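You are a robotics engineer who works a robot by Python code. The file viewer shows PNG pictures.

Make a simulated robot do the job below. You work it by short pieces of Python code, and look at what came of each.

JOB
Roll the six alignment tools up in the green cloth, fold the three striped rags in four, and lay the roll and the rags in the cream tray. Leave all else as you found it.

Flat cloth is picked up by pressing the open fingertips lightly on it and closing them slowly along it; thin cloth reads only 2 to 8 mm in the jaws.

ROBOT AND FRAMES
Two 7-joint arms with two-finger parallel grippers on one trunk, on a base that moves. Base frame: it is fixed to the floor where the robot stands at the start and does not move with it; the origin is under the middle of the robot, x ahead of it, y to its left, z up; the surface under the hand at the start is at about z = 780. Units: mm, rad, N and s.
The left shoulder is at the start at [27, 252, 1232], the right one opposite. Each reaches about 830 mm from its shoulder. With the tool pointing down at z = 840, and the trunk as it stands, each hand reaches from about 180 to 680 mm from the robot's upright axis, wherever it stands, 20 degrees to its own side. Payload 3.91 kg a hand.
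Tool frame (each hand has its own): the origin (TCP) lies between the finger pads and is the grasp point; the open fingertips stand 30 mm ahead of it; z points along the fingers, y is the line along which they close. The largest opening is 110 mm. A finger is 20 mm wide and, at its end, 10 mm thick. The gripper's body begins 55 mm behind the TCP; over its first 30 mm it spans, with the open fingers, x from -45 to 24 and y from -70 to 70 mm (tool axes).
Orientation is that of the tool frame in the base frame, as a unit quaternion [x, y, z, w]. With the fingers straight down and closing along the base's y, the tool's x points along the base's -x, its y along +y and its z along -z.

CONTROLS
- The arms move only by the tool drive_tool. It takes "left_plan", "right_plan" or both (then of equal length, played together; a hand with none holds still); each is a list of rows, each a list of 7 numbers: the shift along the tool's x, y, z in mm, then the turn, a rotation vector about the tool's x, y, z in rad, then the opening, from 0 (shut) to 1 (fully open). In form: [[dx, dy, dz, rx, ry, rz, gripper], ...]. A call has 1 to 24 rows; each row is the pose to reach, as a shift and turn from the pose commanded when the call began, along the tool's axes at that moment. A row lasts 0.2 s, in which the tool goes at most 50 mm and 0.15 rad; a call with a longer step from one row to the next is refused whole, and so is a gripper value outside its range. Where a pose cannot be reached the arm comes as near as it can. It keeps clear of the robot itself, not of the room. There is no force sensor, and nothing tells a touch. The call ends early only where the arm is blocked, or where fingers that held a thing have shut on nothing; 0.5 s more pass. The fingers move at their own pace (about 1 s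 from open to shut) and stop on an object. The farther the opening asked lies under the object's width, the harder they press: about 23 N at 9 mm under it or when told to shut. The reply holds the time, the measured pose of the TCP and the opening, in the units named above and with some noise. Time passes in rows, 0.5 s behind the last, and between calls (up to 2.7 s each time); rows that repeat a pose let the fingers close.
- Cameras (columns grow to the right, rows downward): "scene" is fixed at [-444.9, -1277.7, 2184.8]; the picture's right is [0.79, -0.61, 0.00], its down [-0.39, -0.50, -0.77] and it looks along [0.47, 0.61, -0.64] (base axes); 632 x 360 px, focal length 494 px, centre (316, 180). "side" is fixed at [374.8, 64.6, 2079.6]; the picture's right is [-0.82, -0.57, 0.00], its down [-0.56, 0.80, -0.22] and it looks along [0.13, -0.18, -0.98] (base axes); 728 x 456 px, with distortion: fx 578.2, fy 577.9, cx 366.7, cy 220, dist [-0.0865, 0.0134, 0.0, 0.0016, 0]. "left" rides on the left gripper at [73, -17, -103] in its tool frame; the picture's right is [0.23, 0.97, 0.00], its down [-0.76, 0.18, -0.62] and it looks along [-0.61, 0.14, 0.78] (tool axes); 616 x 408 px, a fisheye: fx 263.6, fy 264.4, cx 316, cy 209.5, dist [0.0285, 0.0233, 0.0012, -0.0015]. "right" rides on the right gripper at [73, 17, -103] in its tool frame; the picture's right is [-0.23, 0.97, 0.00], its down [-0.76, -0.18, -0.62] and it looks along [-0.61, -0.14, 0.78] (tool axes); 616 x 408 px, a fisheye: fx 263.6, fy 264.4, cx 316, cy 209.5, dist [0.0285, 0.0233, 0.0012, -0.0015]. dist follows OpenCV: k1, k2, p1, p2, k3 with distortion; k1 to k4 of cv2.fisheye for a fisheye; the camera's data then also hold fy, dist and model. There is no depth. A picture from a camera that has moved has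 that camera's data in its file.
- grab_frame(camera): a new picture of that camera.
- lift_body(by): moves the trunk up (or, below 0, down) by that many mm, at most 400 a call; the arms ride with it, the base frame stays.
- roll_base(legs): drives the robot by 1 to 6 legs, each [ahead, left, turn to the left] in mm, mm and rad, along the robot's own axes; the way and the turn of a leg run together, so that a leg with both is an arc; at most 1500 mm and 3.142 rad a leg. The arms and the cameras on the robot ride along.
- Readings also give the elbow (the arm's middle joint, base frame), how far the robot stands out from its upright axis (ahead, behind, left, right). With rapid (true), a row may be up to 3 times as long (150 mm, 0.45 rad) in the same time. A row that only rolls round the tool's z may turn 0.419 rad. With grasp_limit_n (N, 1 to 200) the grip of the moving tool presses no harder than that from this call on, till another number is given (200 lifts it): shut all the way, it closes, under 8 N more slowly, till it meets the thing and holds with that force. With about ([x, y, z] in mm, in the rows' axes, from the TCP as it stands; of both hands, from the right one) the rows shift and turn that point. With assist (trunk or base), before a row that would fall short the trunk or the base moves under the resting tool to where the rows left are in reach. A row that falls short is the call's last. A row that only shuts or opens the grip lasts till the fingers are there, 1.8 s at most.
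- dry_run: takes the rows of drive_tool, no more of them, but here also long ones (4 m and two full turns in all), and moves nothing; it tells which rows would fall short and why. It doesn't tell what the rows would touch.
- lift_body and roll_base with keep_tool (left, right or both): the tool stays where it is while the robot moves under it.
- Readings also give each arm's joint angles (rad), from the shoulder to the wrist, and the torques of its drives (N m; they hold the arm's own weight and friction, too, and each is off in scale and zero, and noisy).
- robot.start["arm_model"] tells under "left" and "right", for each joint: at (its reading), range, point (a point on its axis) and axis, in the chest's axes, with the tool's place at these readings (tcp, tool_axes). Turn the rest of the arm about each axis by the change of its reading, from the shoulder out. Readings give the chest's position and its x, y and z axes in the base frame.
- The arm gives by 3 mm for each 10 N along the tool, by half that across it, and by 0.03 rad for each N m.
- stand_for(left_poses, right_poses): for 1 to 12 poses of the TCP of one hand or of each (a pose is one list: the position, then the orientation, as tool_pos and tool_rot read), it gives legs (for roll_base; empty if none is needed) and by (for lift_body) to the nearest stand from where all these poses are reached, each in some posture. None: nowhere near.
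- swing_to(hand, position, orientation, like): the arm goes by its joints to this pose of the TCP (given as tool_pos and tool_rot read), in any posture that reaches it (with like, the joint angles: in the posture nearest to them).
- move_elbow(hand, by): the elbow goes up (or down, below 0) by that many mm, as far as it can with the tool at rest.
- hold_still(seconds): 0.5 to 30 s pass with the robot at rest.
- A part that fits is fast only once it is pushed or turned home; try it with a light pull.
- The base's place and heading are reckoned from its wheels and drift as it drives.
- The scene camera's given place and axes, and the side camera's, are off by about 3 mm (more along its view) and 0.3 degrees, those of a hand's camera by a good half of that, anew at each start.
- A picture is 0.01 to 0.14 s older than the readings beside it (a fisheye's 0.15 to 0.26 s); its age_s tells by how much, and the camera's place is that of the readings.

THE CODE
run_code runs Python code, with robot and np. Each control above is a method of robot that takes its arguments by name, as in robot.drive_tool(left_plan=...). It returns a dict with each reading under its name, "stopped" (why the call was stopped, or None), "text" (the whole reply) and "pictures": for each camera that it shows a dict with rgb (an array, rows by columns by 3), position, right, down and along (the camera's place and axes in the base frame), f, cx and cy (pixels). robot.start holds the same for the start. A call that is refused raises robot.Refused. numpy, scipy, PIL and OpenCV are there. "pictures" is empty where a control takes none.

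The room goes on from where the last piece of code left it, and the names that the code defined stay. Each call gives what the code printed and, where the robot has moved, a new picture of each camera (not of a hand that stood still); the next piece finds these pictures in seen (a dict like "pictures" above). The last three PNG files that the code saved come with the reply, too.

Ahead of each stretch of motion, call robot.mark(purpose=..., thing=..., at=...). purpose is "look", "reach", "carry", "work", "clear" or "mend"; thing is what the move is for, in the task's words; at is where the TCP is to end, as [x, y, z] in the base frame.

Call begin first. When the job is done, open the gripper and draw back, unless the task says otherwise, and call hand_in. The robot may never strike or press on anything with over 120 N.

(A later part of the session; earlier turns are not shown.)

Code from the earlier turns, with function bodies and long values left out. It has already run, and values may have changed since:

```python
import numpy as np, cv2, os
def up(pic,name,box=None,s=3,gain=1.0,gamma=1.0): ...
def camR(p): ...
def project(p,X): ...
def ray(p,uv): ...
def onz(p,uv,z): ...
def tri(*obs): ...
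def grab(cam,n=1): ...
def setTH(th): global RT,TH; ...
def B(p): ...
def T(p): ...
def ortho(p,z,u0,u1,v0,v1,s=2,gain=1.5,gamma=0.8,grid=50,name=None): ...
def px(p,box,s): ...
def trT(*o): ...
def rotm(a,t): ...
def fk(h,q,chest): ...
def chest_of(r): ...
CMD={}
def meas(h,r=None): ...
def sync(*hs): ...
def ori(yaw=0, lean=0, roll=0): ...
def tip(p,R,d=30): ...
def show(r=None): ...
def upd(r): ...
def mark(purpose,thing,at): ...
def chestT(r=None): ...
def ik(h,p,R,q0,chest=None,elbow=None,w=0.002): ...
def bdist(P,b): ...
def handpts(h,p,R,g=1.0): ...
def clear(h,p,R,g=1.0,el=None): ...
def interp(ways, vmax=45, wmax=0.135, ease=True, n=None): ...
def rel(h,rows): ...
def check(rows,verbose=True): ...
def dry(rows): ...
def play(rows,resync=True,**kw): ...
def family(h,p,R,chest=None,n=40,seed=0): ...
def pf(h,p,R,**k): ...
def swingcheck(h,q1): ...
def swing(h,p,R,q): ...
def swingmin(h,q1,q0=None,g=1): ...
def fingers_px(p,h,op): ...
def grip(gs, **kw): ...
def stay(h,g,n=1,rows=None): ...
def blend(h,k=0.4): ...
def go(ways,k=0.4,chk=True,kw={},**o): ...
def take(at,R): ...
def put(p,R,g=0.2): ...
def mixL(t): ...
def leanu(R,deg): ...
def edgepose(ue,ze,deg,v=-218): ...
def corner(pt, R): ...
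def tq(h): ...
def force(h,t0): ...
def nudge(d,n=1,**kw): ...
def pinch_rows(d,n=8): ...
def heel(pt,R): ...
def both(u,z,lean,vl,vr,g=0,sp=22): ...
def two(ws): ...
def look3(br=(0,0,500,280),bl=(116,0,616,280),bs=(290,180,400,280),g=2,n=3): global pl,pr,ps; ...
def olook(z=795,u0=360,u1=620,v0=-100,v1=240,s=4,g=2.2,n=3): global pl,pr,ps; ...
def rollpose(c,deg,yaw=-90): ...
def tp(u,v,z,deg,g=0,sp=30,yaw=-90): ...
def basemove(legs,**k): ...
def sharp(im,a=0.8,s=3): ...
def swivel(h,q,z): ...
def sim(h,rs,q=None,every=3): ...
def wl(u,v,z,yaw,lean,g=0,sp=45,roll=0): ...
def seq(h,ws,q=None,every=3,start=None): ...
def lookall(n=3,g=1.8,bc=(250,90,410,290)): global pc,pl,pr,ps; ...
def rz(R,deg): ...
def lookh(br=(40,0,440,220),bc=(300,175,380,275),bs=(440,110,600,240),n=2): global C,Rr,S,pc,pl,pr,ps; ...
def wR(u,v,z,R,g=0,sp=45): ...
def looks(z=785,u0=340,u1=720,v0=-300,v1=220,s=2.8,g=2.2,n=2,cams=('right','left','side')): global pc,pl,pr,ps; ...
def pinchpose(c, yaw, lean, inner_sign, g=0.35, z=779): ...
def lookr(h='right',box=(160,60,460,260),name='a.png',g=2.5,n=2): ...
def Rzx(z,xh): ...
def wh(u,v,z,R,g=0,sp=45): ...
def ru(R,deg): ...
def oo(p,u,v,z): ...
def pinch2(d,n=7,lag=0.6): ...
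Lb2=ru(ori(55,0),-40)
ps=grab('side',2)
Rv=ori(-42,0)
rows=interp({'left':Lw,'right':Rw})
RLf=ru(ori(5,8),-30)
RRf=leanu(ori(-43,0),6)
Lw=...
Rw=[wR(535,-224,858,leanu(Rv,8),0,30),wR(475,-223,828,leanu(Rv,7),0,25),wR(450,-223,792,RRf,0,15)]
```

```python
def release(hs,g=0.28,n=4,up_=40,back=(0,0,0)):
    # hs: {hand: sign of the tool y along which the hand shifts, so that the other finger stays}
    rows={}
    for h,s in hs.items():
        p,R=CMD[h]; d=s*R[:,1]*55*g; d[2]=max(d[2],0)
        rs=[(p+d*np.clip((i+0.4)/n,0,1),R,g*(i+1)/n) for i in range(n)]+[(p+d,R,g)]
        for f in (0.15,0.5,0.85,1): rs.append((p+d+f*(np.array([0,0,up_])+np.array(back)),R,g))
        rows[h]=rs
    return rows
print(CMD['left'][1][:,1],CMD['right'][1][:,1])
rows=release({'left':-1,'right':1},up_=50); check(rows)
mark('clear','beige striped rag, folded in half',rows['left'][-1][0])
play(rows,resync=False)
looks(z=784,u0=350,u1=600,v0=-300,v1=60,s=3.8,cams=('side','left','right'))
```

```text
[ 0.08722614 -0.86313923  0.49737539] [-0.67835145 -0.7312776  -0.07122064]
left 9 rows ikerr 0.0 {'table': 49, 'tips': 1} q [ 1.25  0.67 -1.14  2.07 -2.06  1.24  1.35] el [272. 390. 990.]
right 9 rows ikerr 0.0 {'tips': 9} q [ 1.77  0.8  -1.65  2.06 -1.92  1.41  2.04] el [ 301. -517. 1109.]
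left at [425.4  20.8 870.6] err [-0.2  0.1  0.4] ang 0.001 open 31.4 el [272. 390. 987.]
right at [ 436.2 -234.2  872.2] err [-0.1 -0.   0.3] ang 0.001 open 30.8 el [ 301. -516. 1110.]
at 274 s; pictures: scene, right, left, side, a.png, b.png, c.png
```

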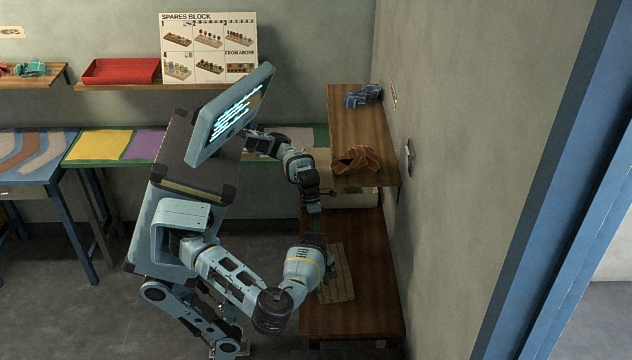

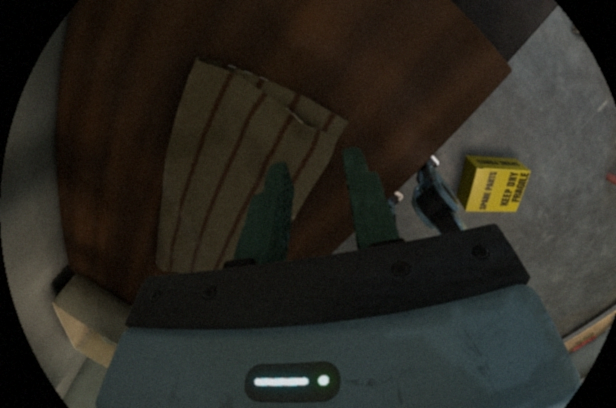

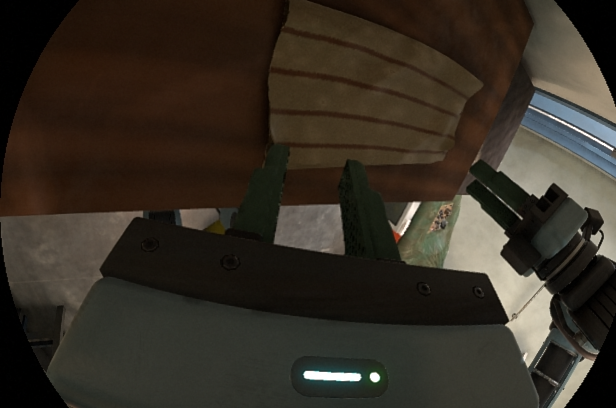

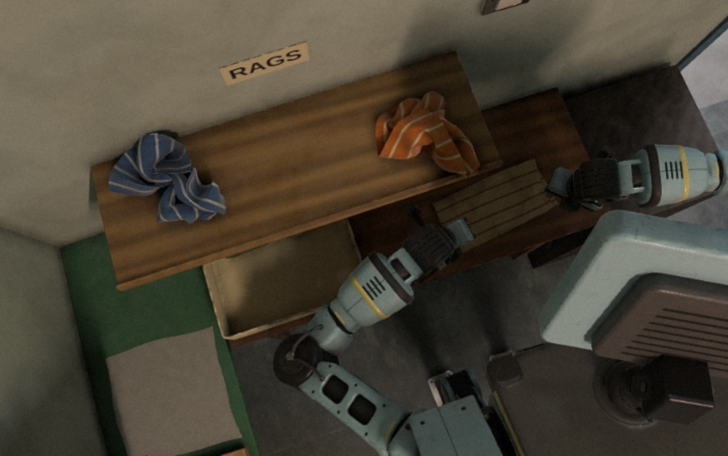

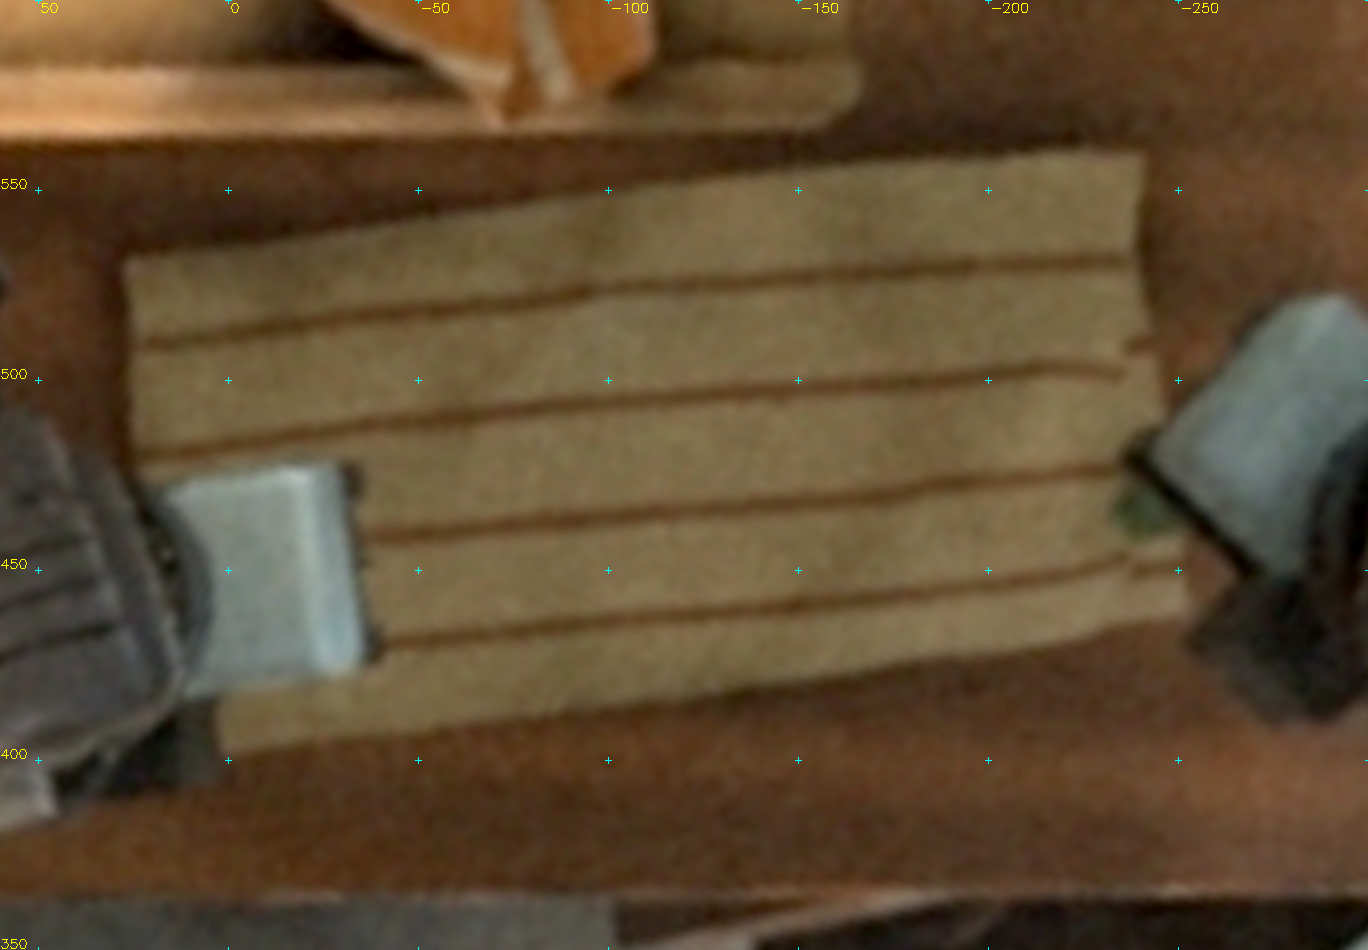

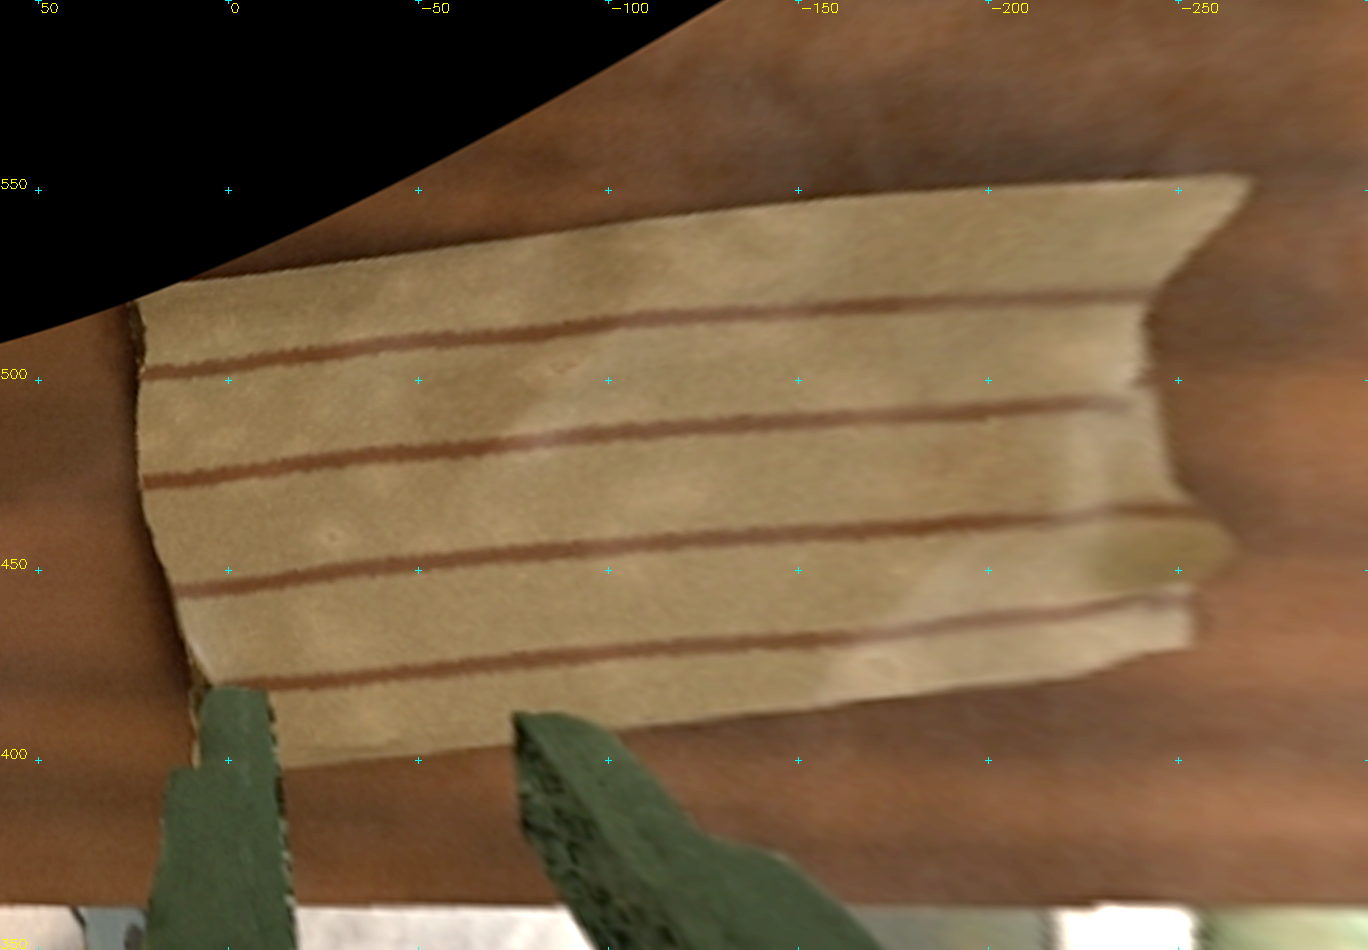

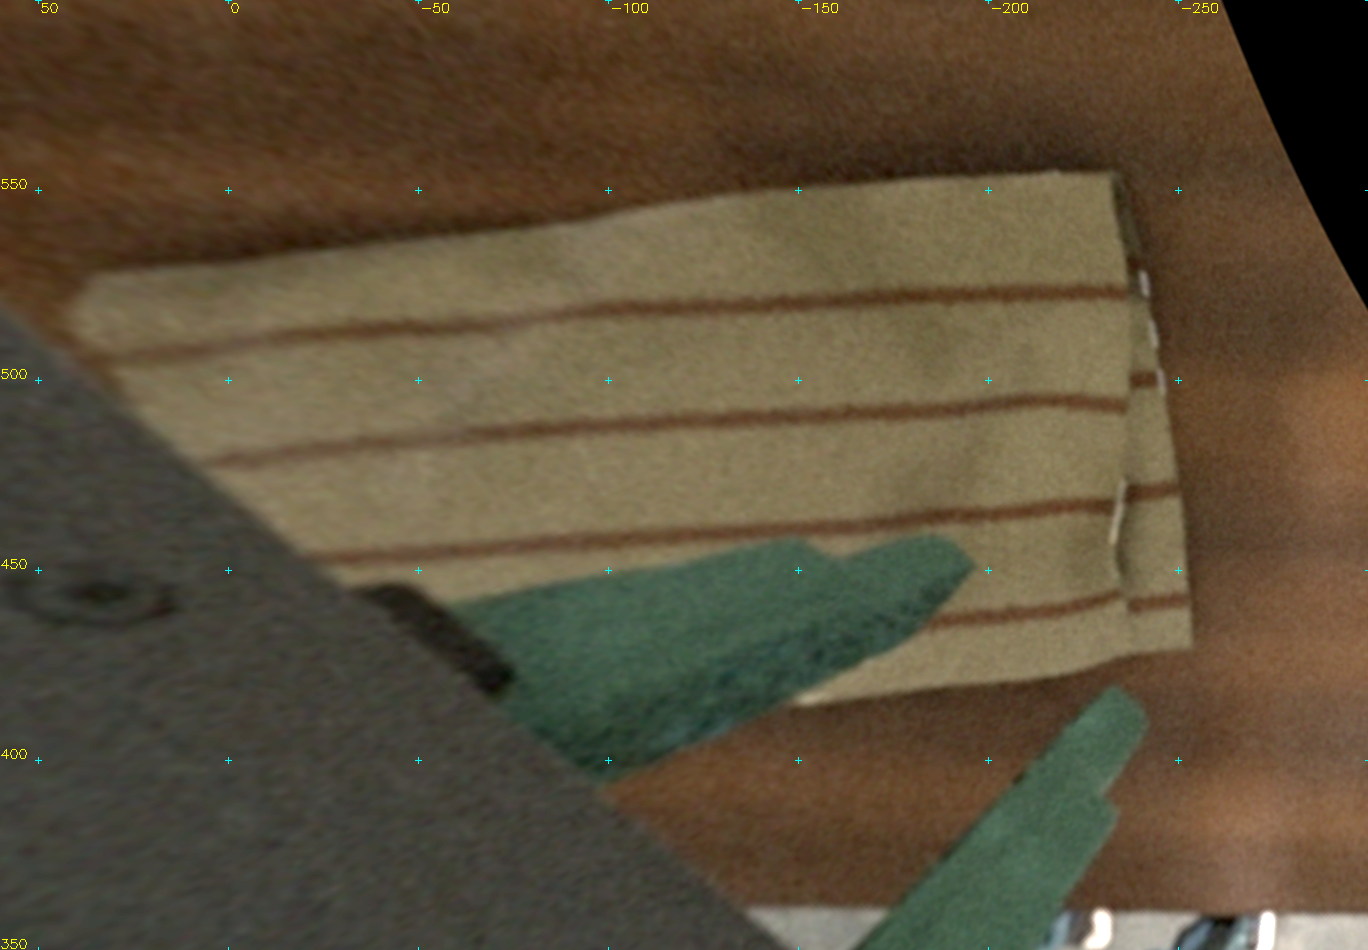

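```python
e2=np.array([-0.115,0.993,0]); e1=np.array([0.993,0.115,0])
Rp=ori(6.6,0); c=np.array([462,19.5,0])-e2*25
Lw=[wR(415,110,885,ru(ori(0,10),-30),0.3,40),wR(412,170,905,ru(ori(-10,12),-28),0.3,40),wR(412,172,906,ru(ori(-10,12),-28),0.3,40)]
Rw=[wR(450,-150,850,ori(-22,3),0.3,40),wR(c[0],c[1]-12,815,ori(3,0),0.3,40),wR(c[0],c[1],797,Rp,0.3,15)]
mark('reach','beige striped rag, left end for second fold',Rw[-1][0])
go({'left':Lw,'right':Rw},k=0.3)
pr=grab('right',3); ortho(pr,783,380,560,-80,70,s=6,gain=2.2,grid=10,name='a.png');
```

```text
left 9 rows ikerr 0.0 {'shelf': 57, 'trayR': 44, 'trayF': 51, 'lshelf': 49, 'lip': 57, 'tips': 59} q [ 1.2   1.24 -0.94  2.26 -1.7   1.08  0.79] el [ 164.  512. 1085.]
right 9 rows ikerr 0.0 {'shelf': 16, 'lip': 16, 'tips': 17} q [ 1.74  0.08 -1.7   1.42 -1.8   1.39  1.26] el [ 378. -295. 1080.]
left at [406.  186.7 931.3] err [ 0.2  0.  -0.1] ang 0.006 open 31.4 el [ 164.  512. 1085.]
right at [465.3  -5.6 827. ] err [ 0.5 -0.3 -0. ] ang 0.003 open 33.8 el [ 377. -294. 1080.]
at 276 s; pictures: scene, right, left, side, a.png
```

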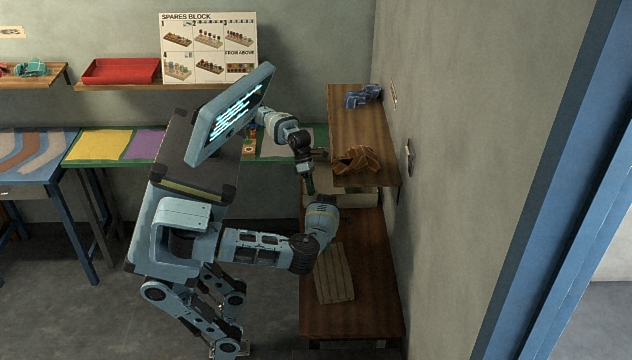

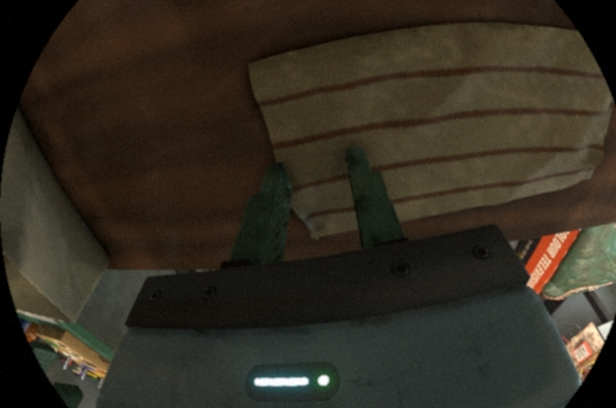

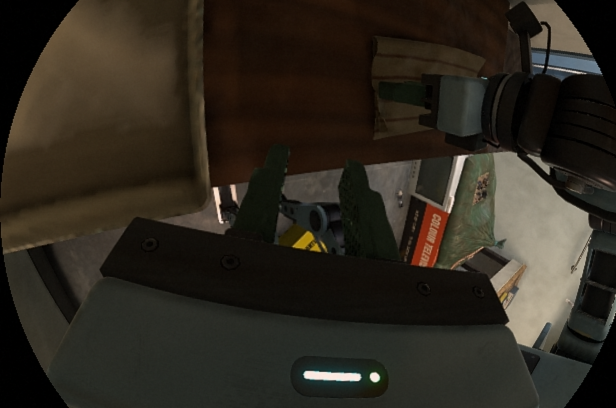

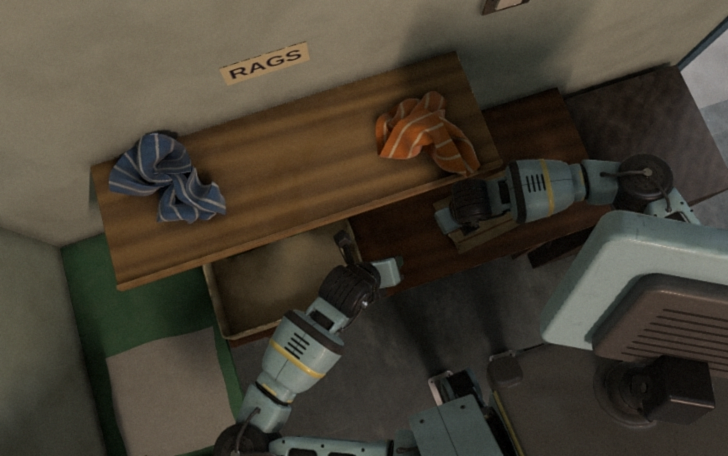

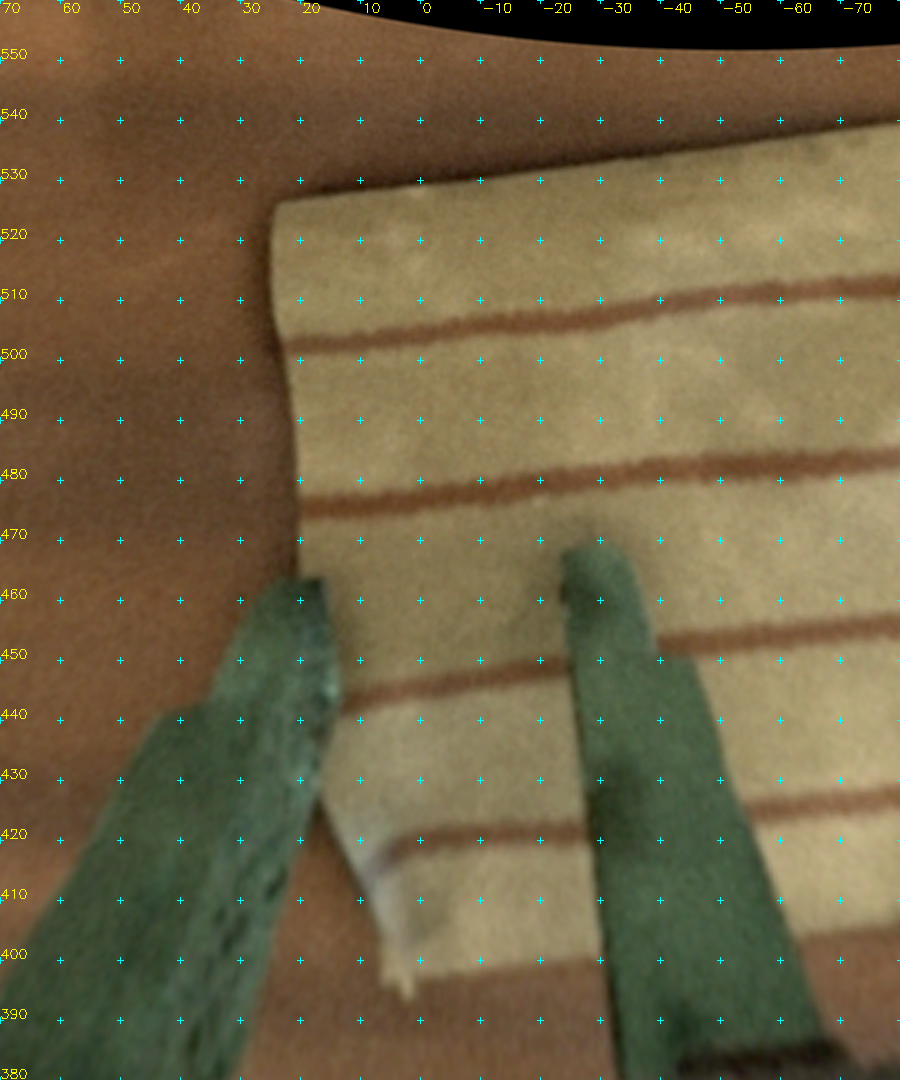

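```python
mark('work','pinch left end of beige striped rag',[464,-6,811])
go({'right':[wR(464,-6,780.8,Rp,0.3,8)]},k=0)
play(pinch2({'right':-e2*10},n=7,lag=0.8),resync=False)
pr=lookr(box=(200,30,460,260),name='a.png'); pl=lookr('left',box=(340,10,520,160),name='b.png')
```

```text
right 4 rows ikerr 0.0 {'shelf': 48, 'lip': 48, 'tips': 1} q [ 1.71  0.07 -1.72  1.4  -1.82  1.36  1.25] el [ 375. -293. 1071.]
right at [464.7  -5.7 813.3] err [0.7 0.3 2.5] ang 0.005 open 32.8 el [ 376. -294. 1072.]
right at [464.5 -14.8 813.3] err [-0.7  1.1  2.5] ang 0.010 open 6.5 el [ 376. -304. 1072.]
at 280 s; pictures: scene, right, side, a.png, b.png
```

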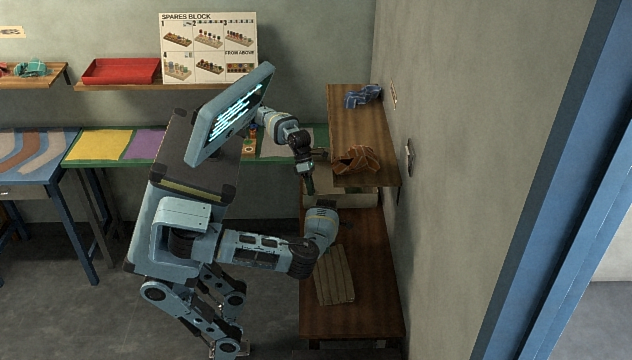

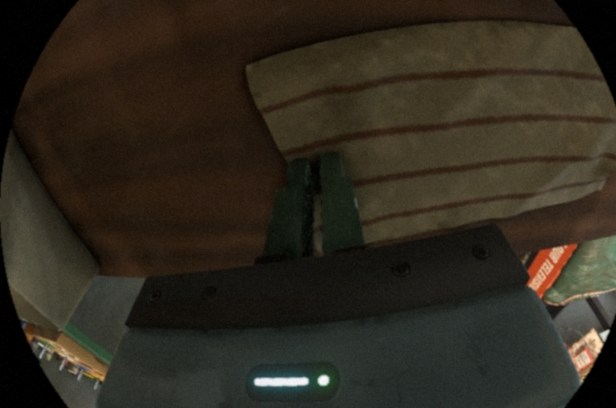

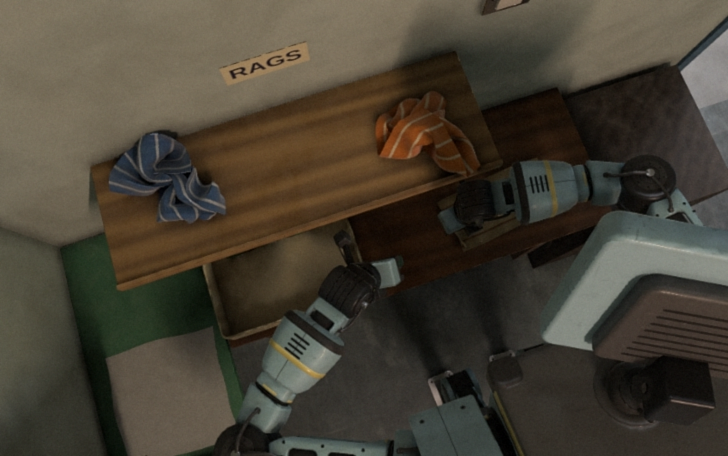

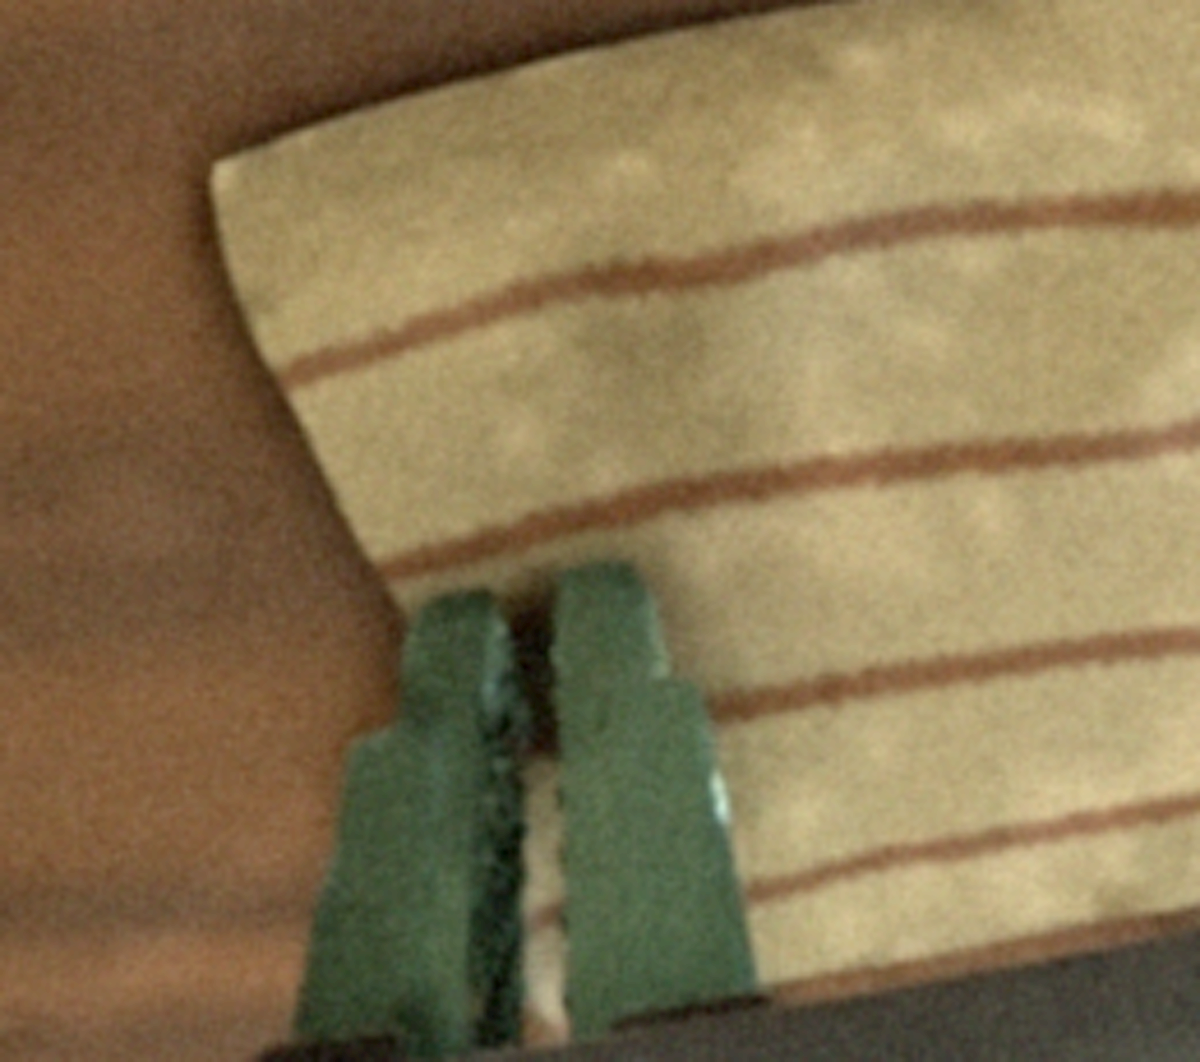

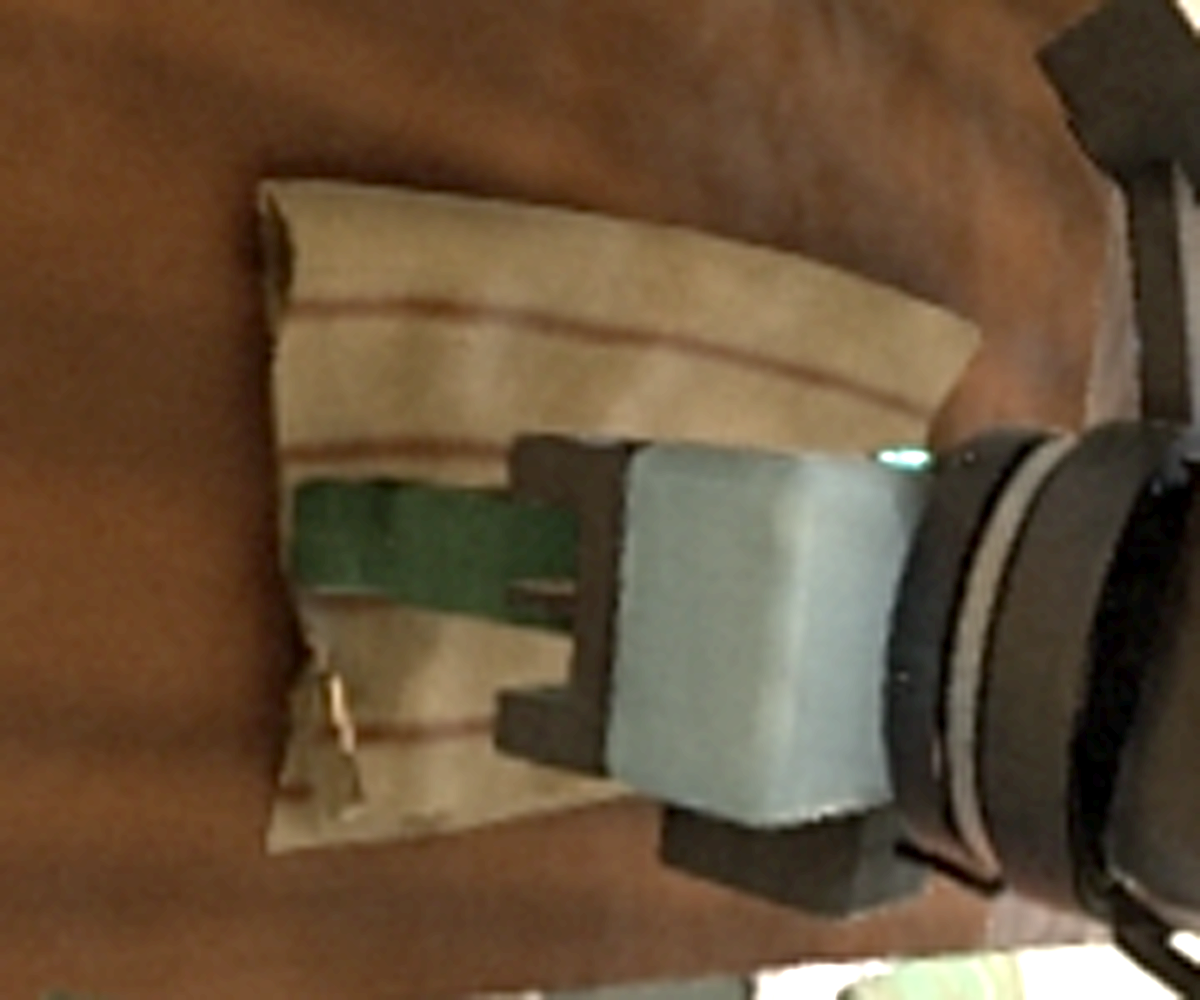

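```python
mark('work','fold beige striped rag in four',[467,-25,850])
go({'right':[wR(465,-15,790,Rp,0,5),wR(467,-27,822,ru(Rp,6),0,15)]},k=0.5)
pr=lookr(box=(200,30,460,260),name='a.png'); pl=lookr('left',box=(340,10,520,160),name='b.png')
```

```text
right 6 rows ikerr 0.0 {'shelf': 22, 'lip': 22, 'tips': 2} q [ 1.75  0.22 -1.65  1.56 -1.78  1.34  1.24] el [ 376. -342. 1087.]
right at [467.4 -30.  852.6] err [0.4 0.1 0.8] ang 0.004 open 0.0 el [ 376. -341. 1086.]
at 281 s; pictures: scene, right, side, a.png, b.png
```

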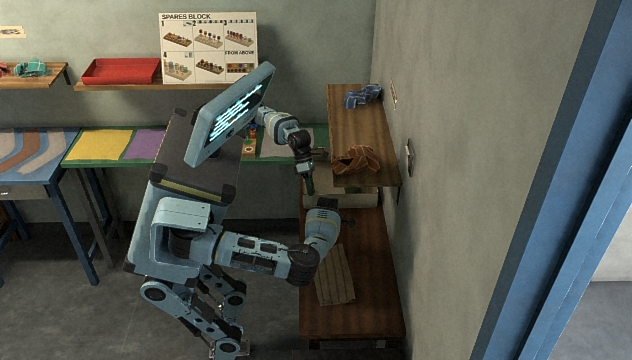

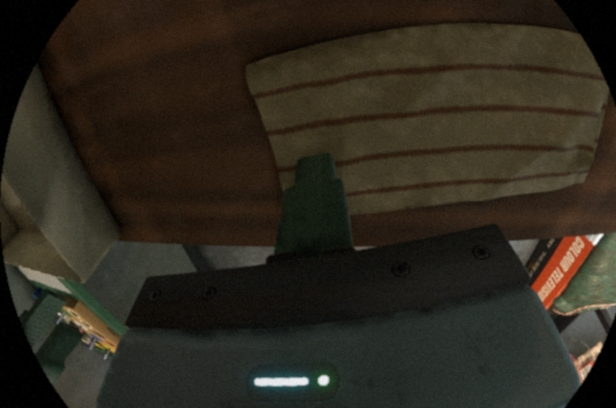

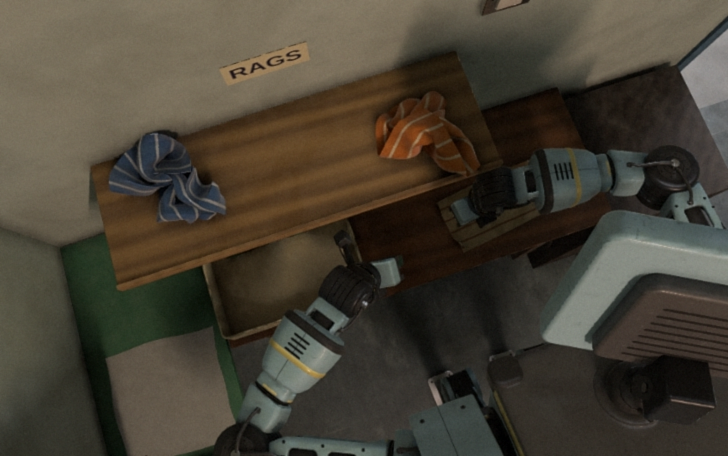

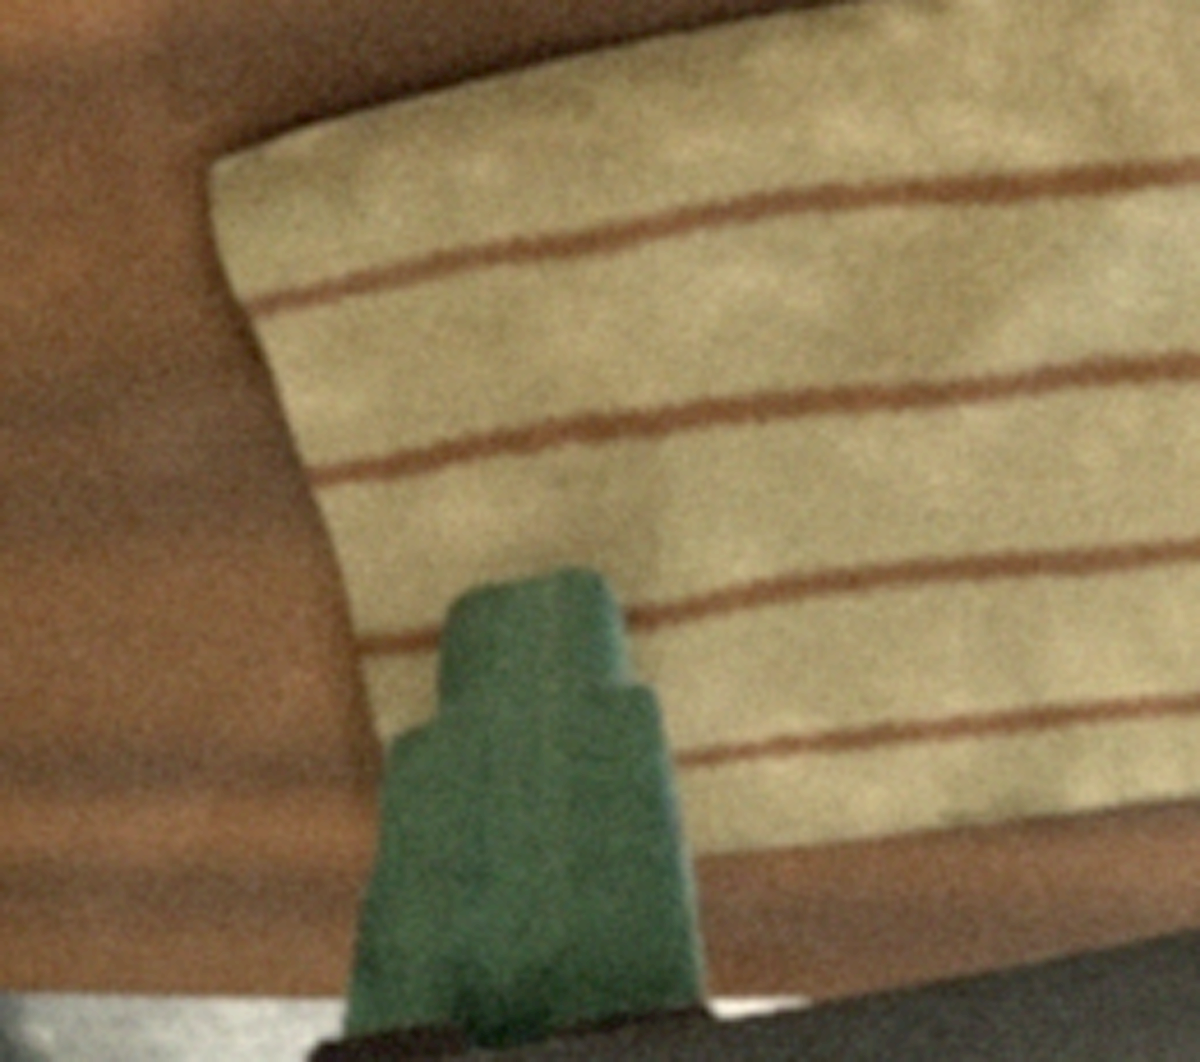

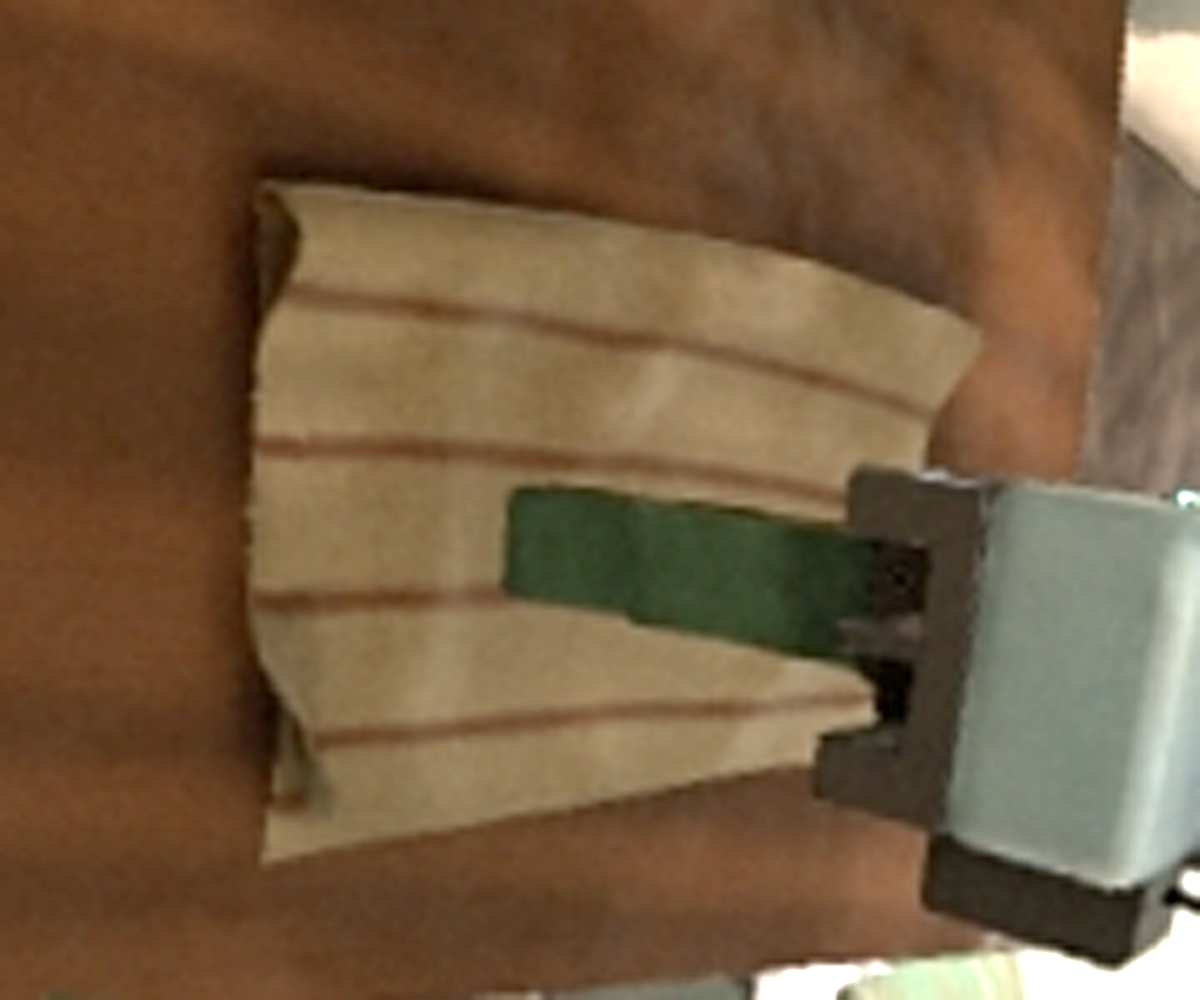

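```python
pr=grab('right',3); ortho(pr,783,380,560,-80,70,s=6,gain=2.2,grid=10,name='a.png'); ortho(grab('left',3),783,380,560,-80,70,s=6,gain=2.2,grid=10,name='b.png');
```

```text
at 281 s; pictures: a.png, b.png
```

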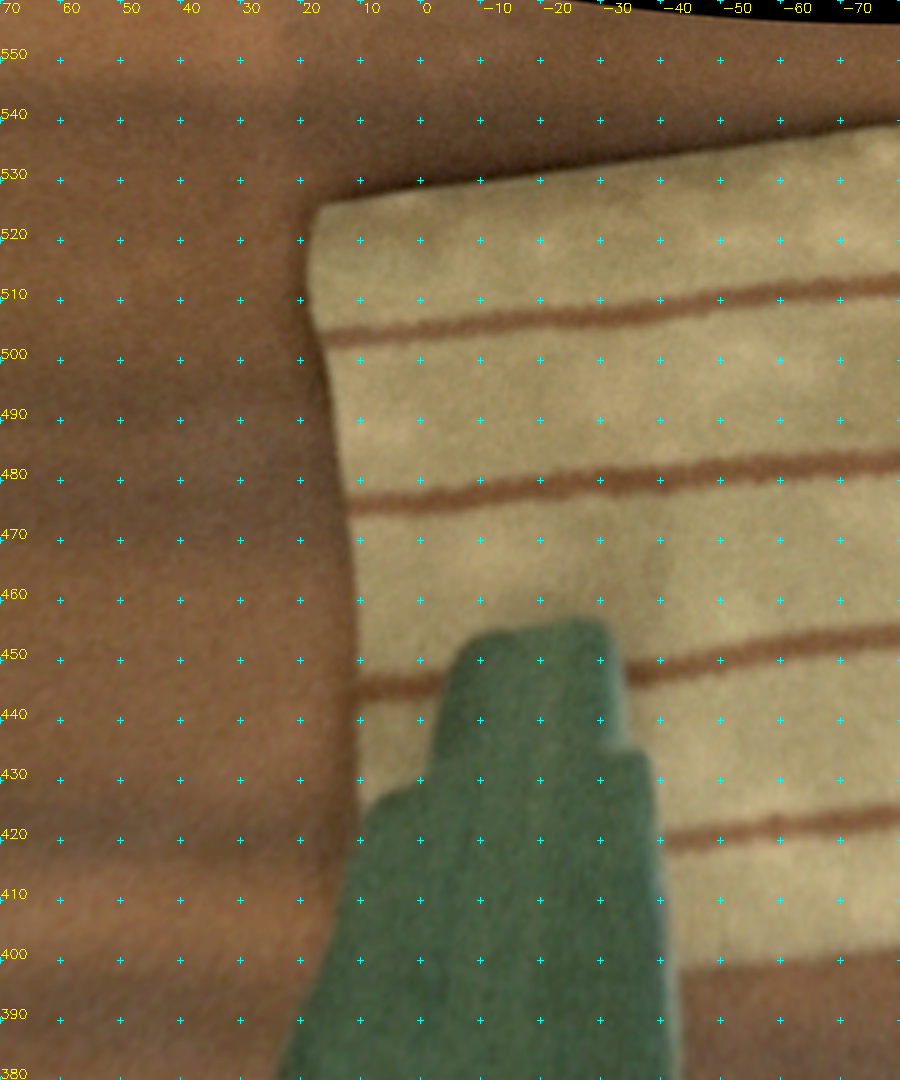

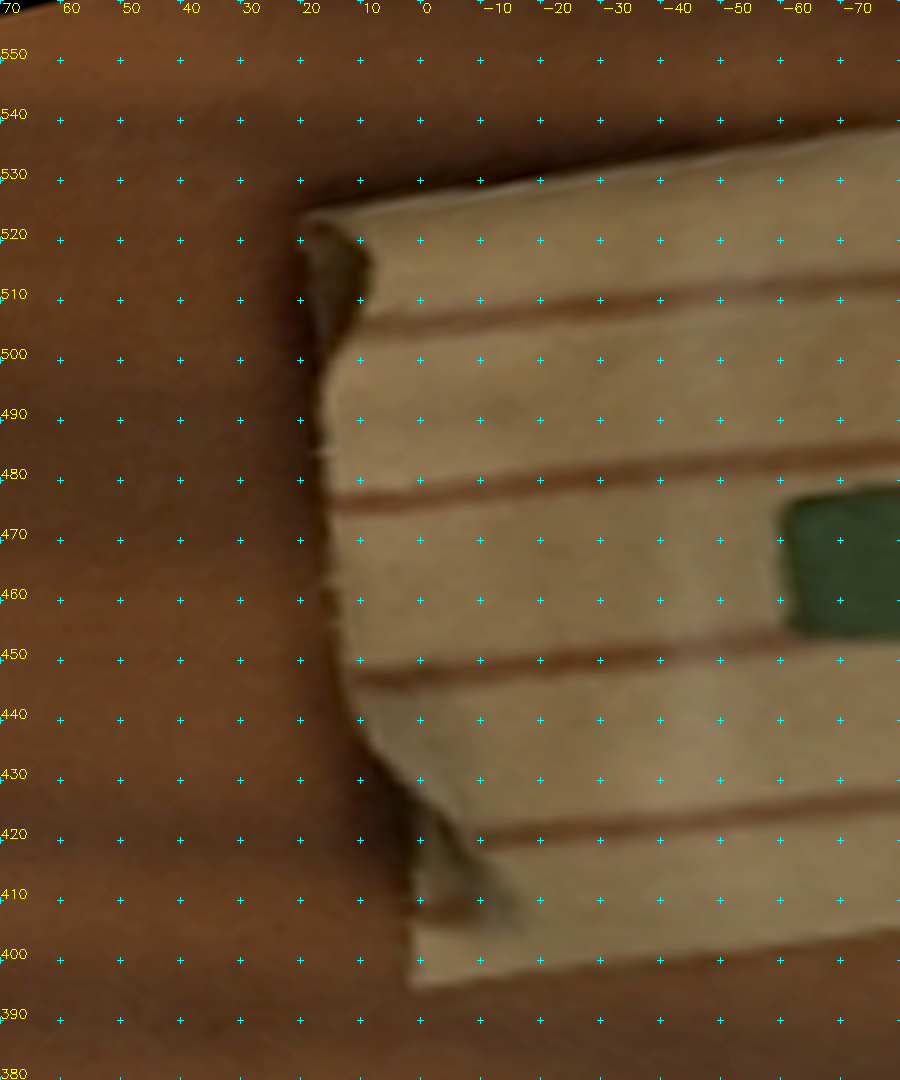

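```python
def scoop_pose(inner,R0,s,gap,th,zc,zt,press=2.3):
    # inner: (u,v) of the inner pad's lower edge; s=+1 if the inner finger is on the tool's +y side; th>0 lifts the outer finger
    R=R0@rotm([1,0,0],-s*np.radians(th))
    if (s*R[:,1])[2]*th>0: R=R0@rotm([1,0,0],s*np.radians(th))
    y=s*R[:,1]
    ib=10*y[2]; ob=-(gap+10)*y[2]; op=-gap*y[2]
    z=max(zc-min(0,ib),zt-min(ob,op))-press
    pt=np.array([inner[0],inner[1],z])-y*gap/2
    return (tip(pt,R),R,gap/110)
Rp=ori(6.6,0); inner=(465.5,-24)
P0=scoop_pose(inner,Rp,1,41,-2.2,783.3,782.0)
print(P0[0],P0[1][:,1])
mark('mend','scoop left end of beige striped rag',P0[0])
go({'right':[(P0[0]+[0,0,12],P0[1],P0[2],20),(P0[0],P0[1],P0[2],7)]},k=0)
pr=lookr(box=(200,90,420,240),name='a.png')
gaps=[37,33,30,27,23,18,12,6,0,0,0]; ths=[-2.2,-2.2,-1.5,1,5,10,15,19,22,23,23]; gl=[39,35,31.5,28.5,25,20.5,15,9,5,4,4]
rows={'right':[scoop_pose(inner,Rp,1,a,t,783.3,782.0)[:2]+(g/110,) for g,a,t in zip(gaps,gl,ths)]}
play(rows,resync=False)
pr=lookr(box=(200,30,460,260),name='b.png'); pl=lookr('left',box=(340,10,520,160),name='c.png')
```

```text
[463.01315958  -2.50686626 810.84871567] [ 0.11485243 -0.99264057  0.03838781]
right 5 rows ikerr 0.0 {'shelf': 29, 'lip': 29, 'tips': 0} q [ 1.71  0.04 -1.73  1.37 -1.82  1.4   1.26] el [ 375. -283. 1072.]
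right at [463.1  -3.1 812.1] err [ 0.1 -0.6  1.3] ang 0.004 open 41.5 el [ 375. -283. 1072.]
right at [466.5 -32.6 816.1] err [-0.2  1.2  2.8] ang 0.004 open 3.2 el [ 354. -385. 1045.]
at 285 s; pictures: scene, right, side, a.png, b.png, c.png
```

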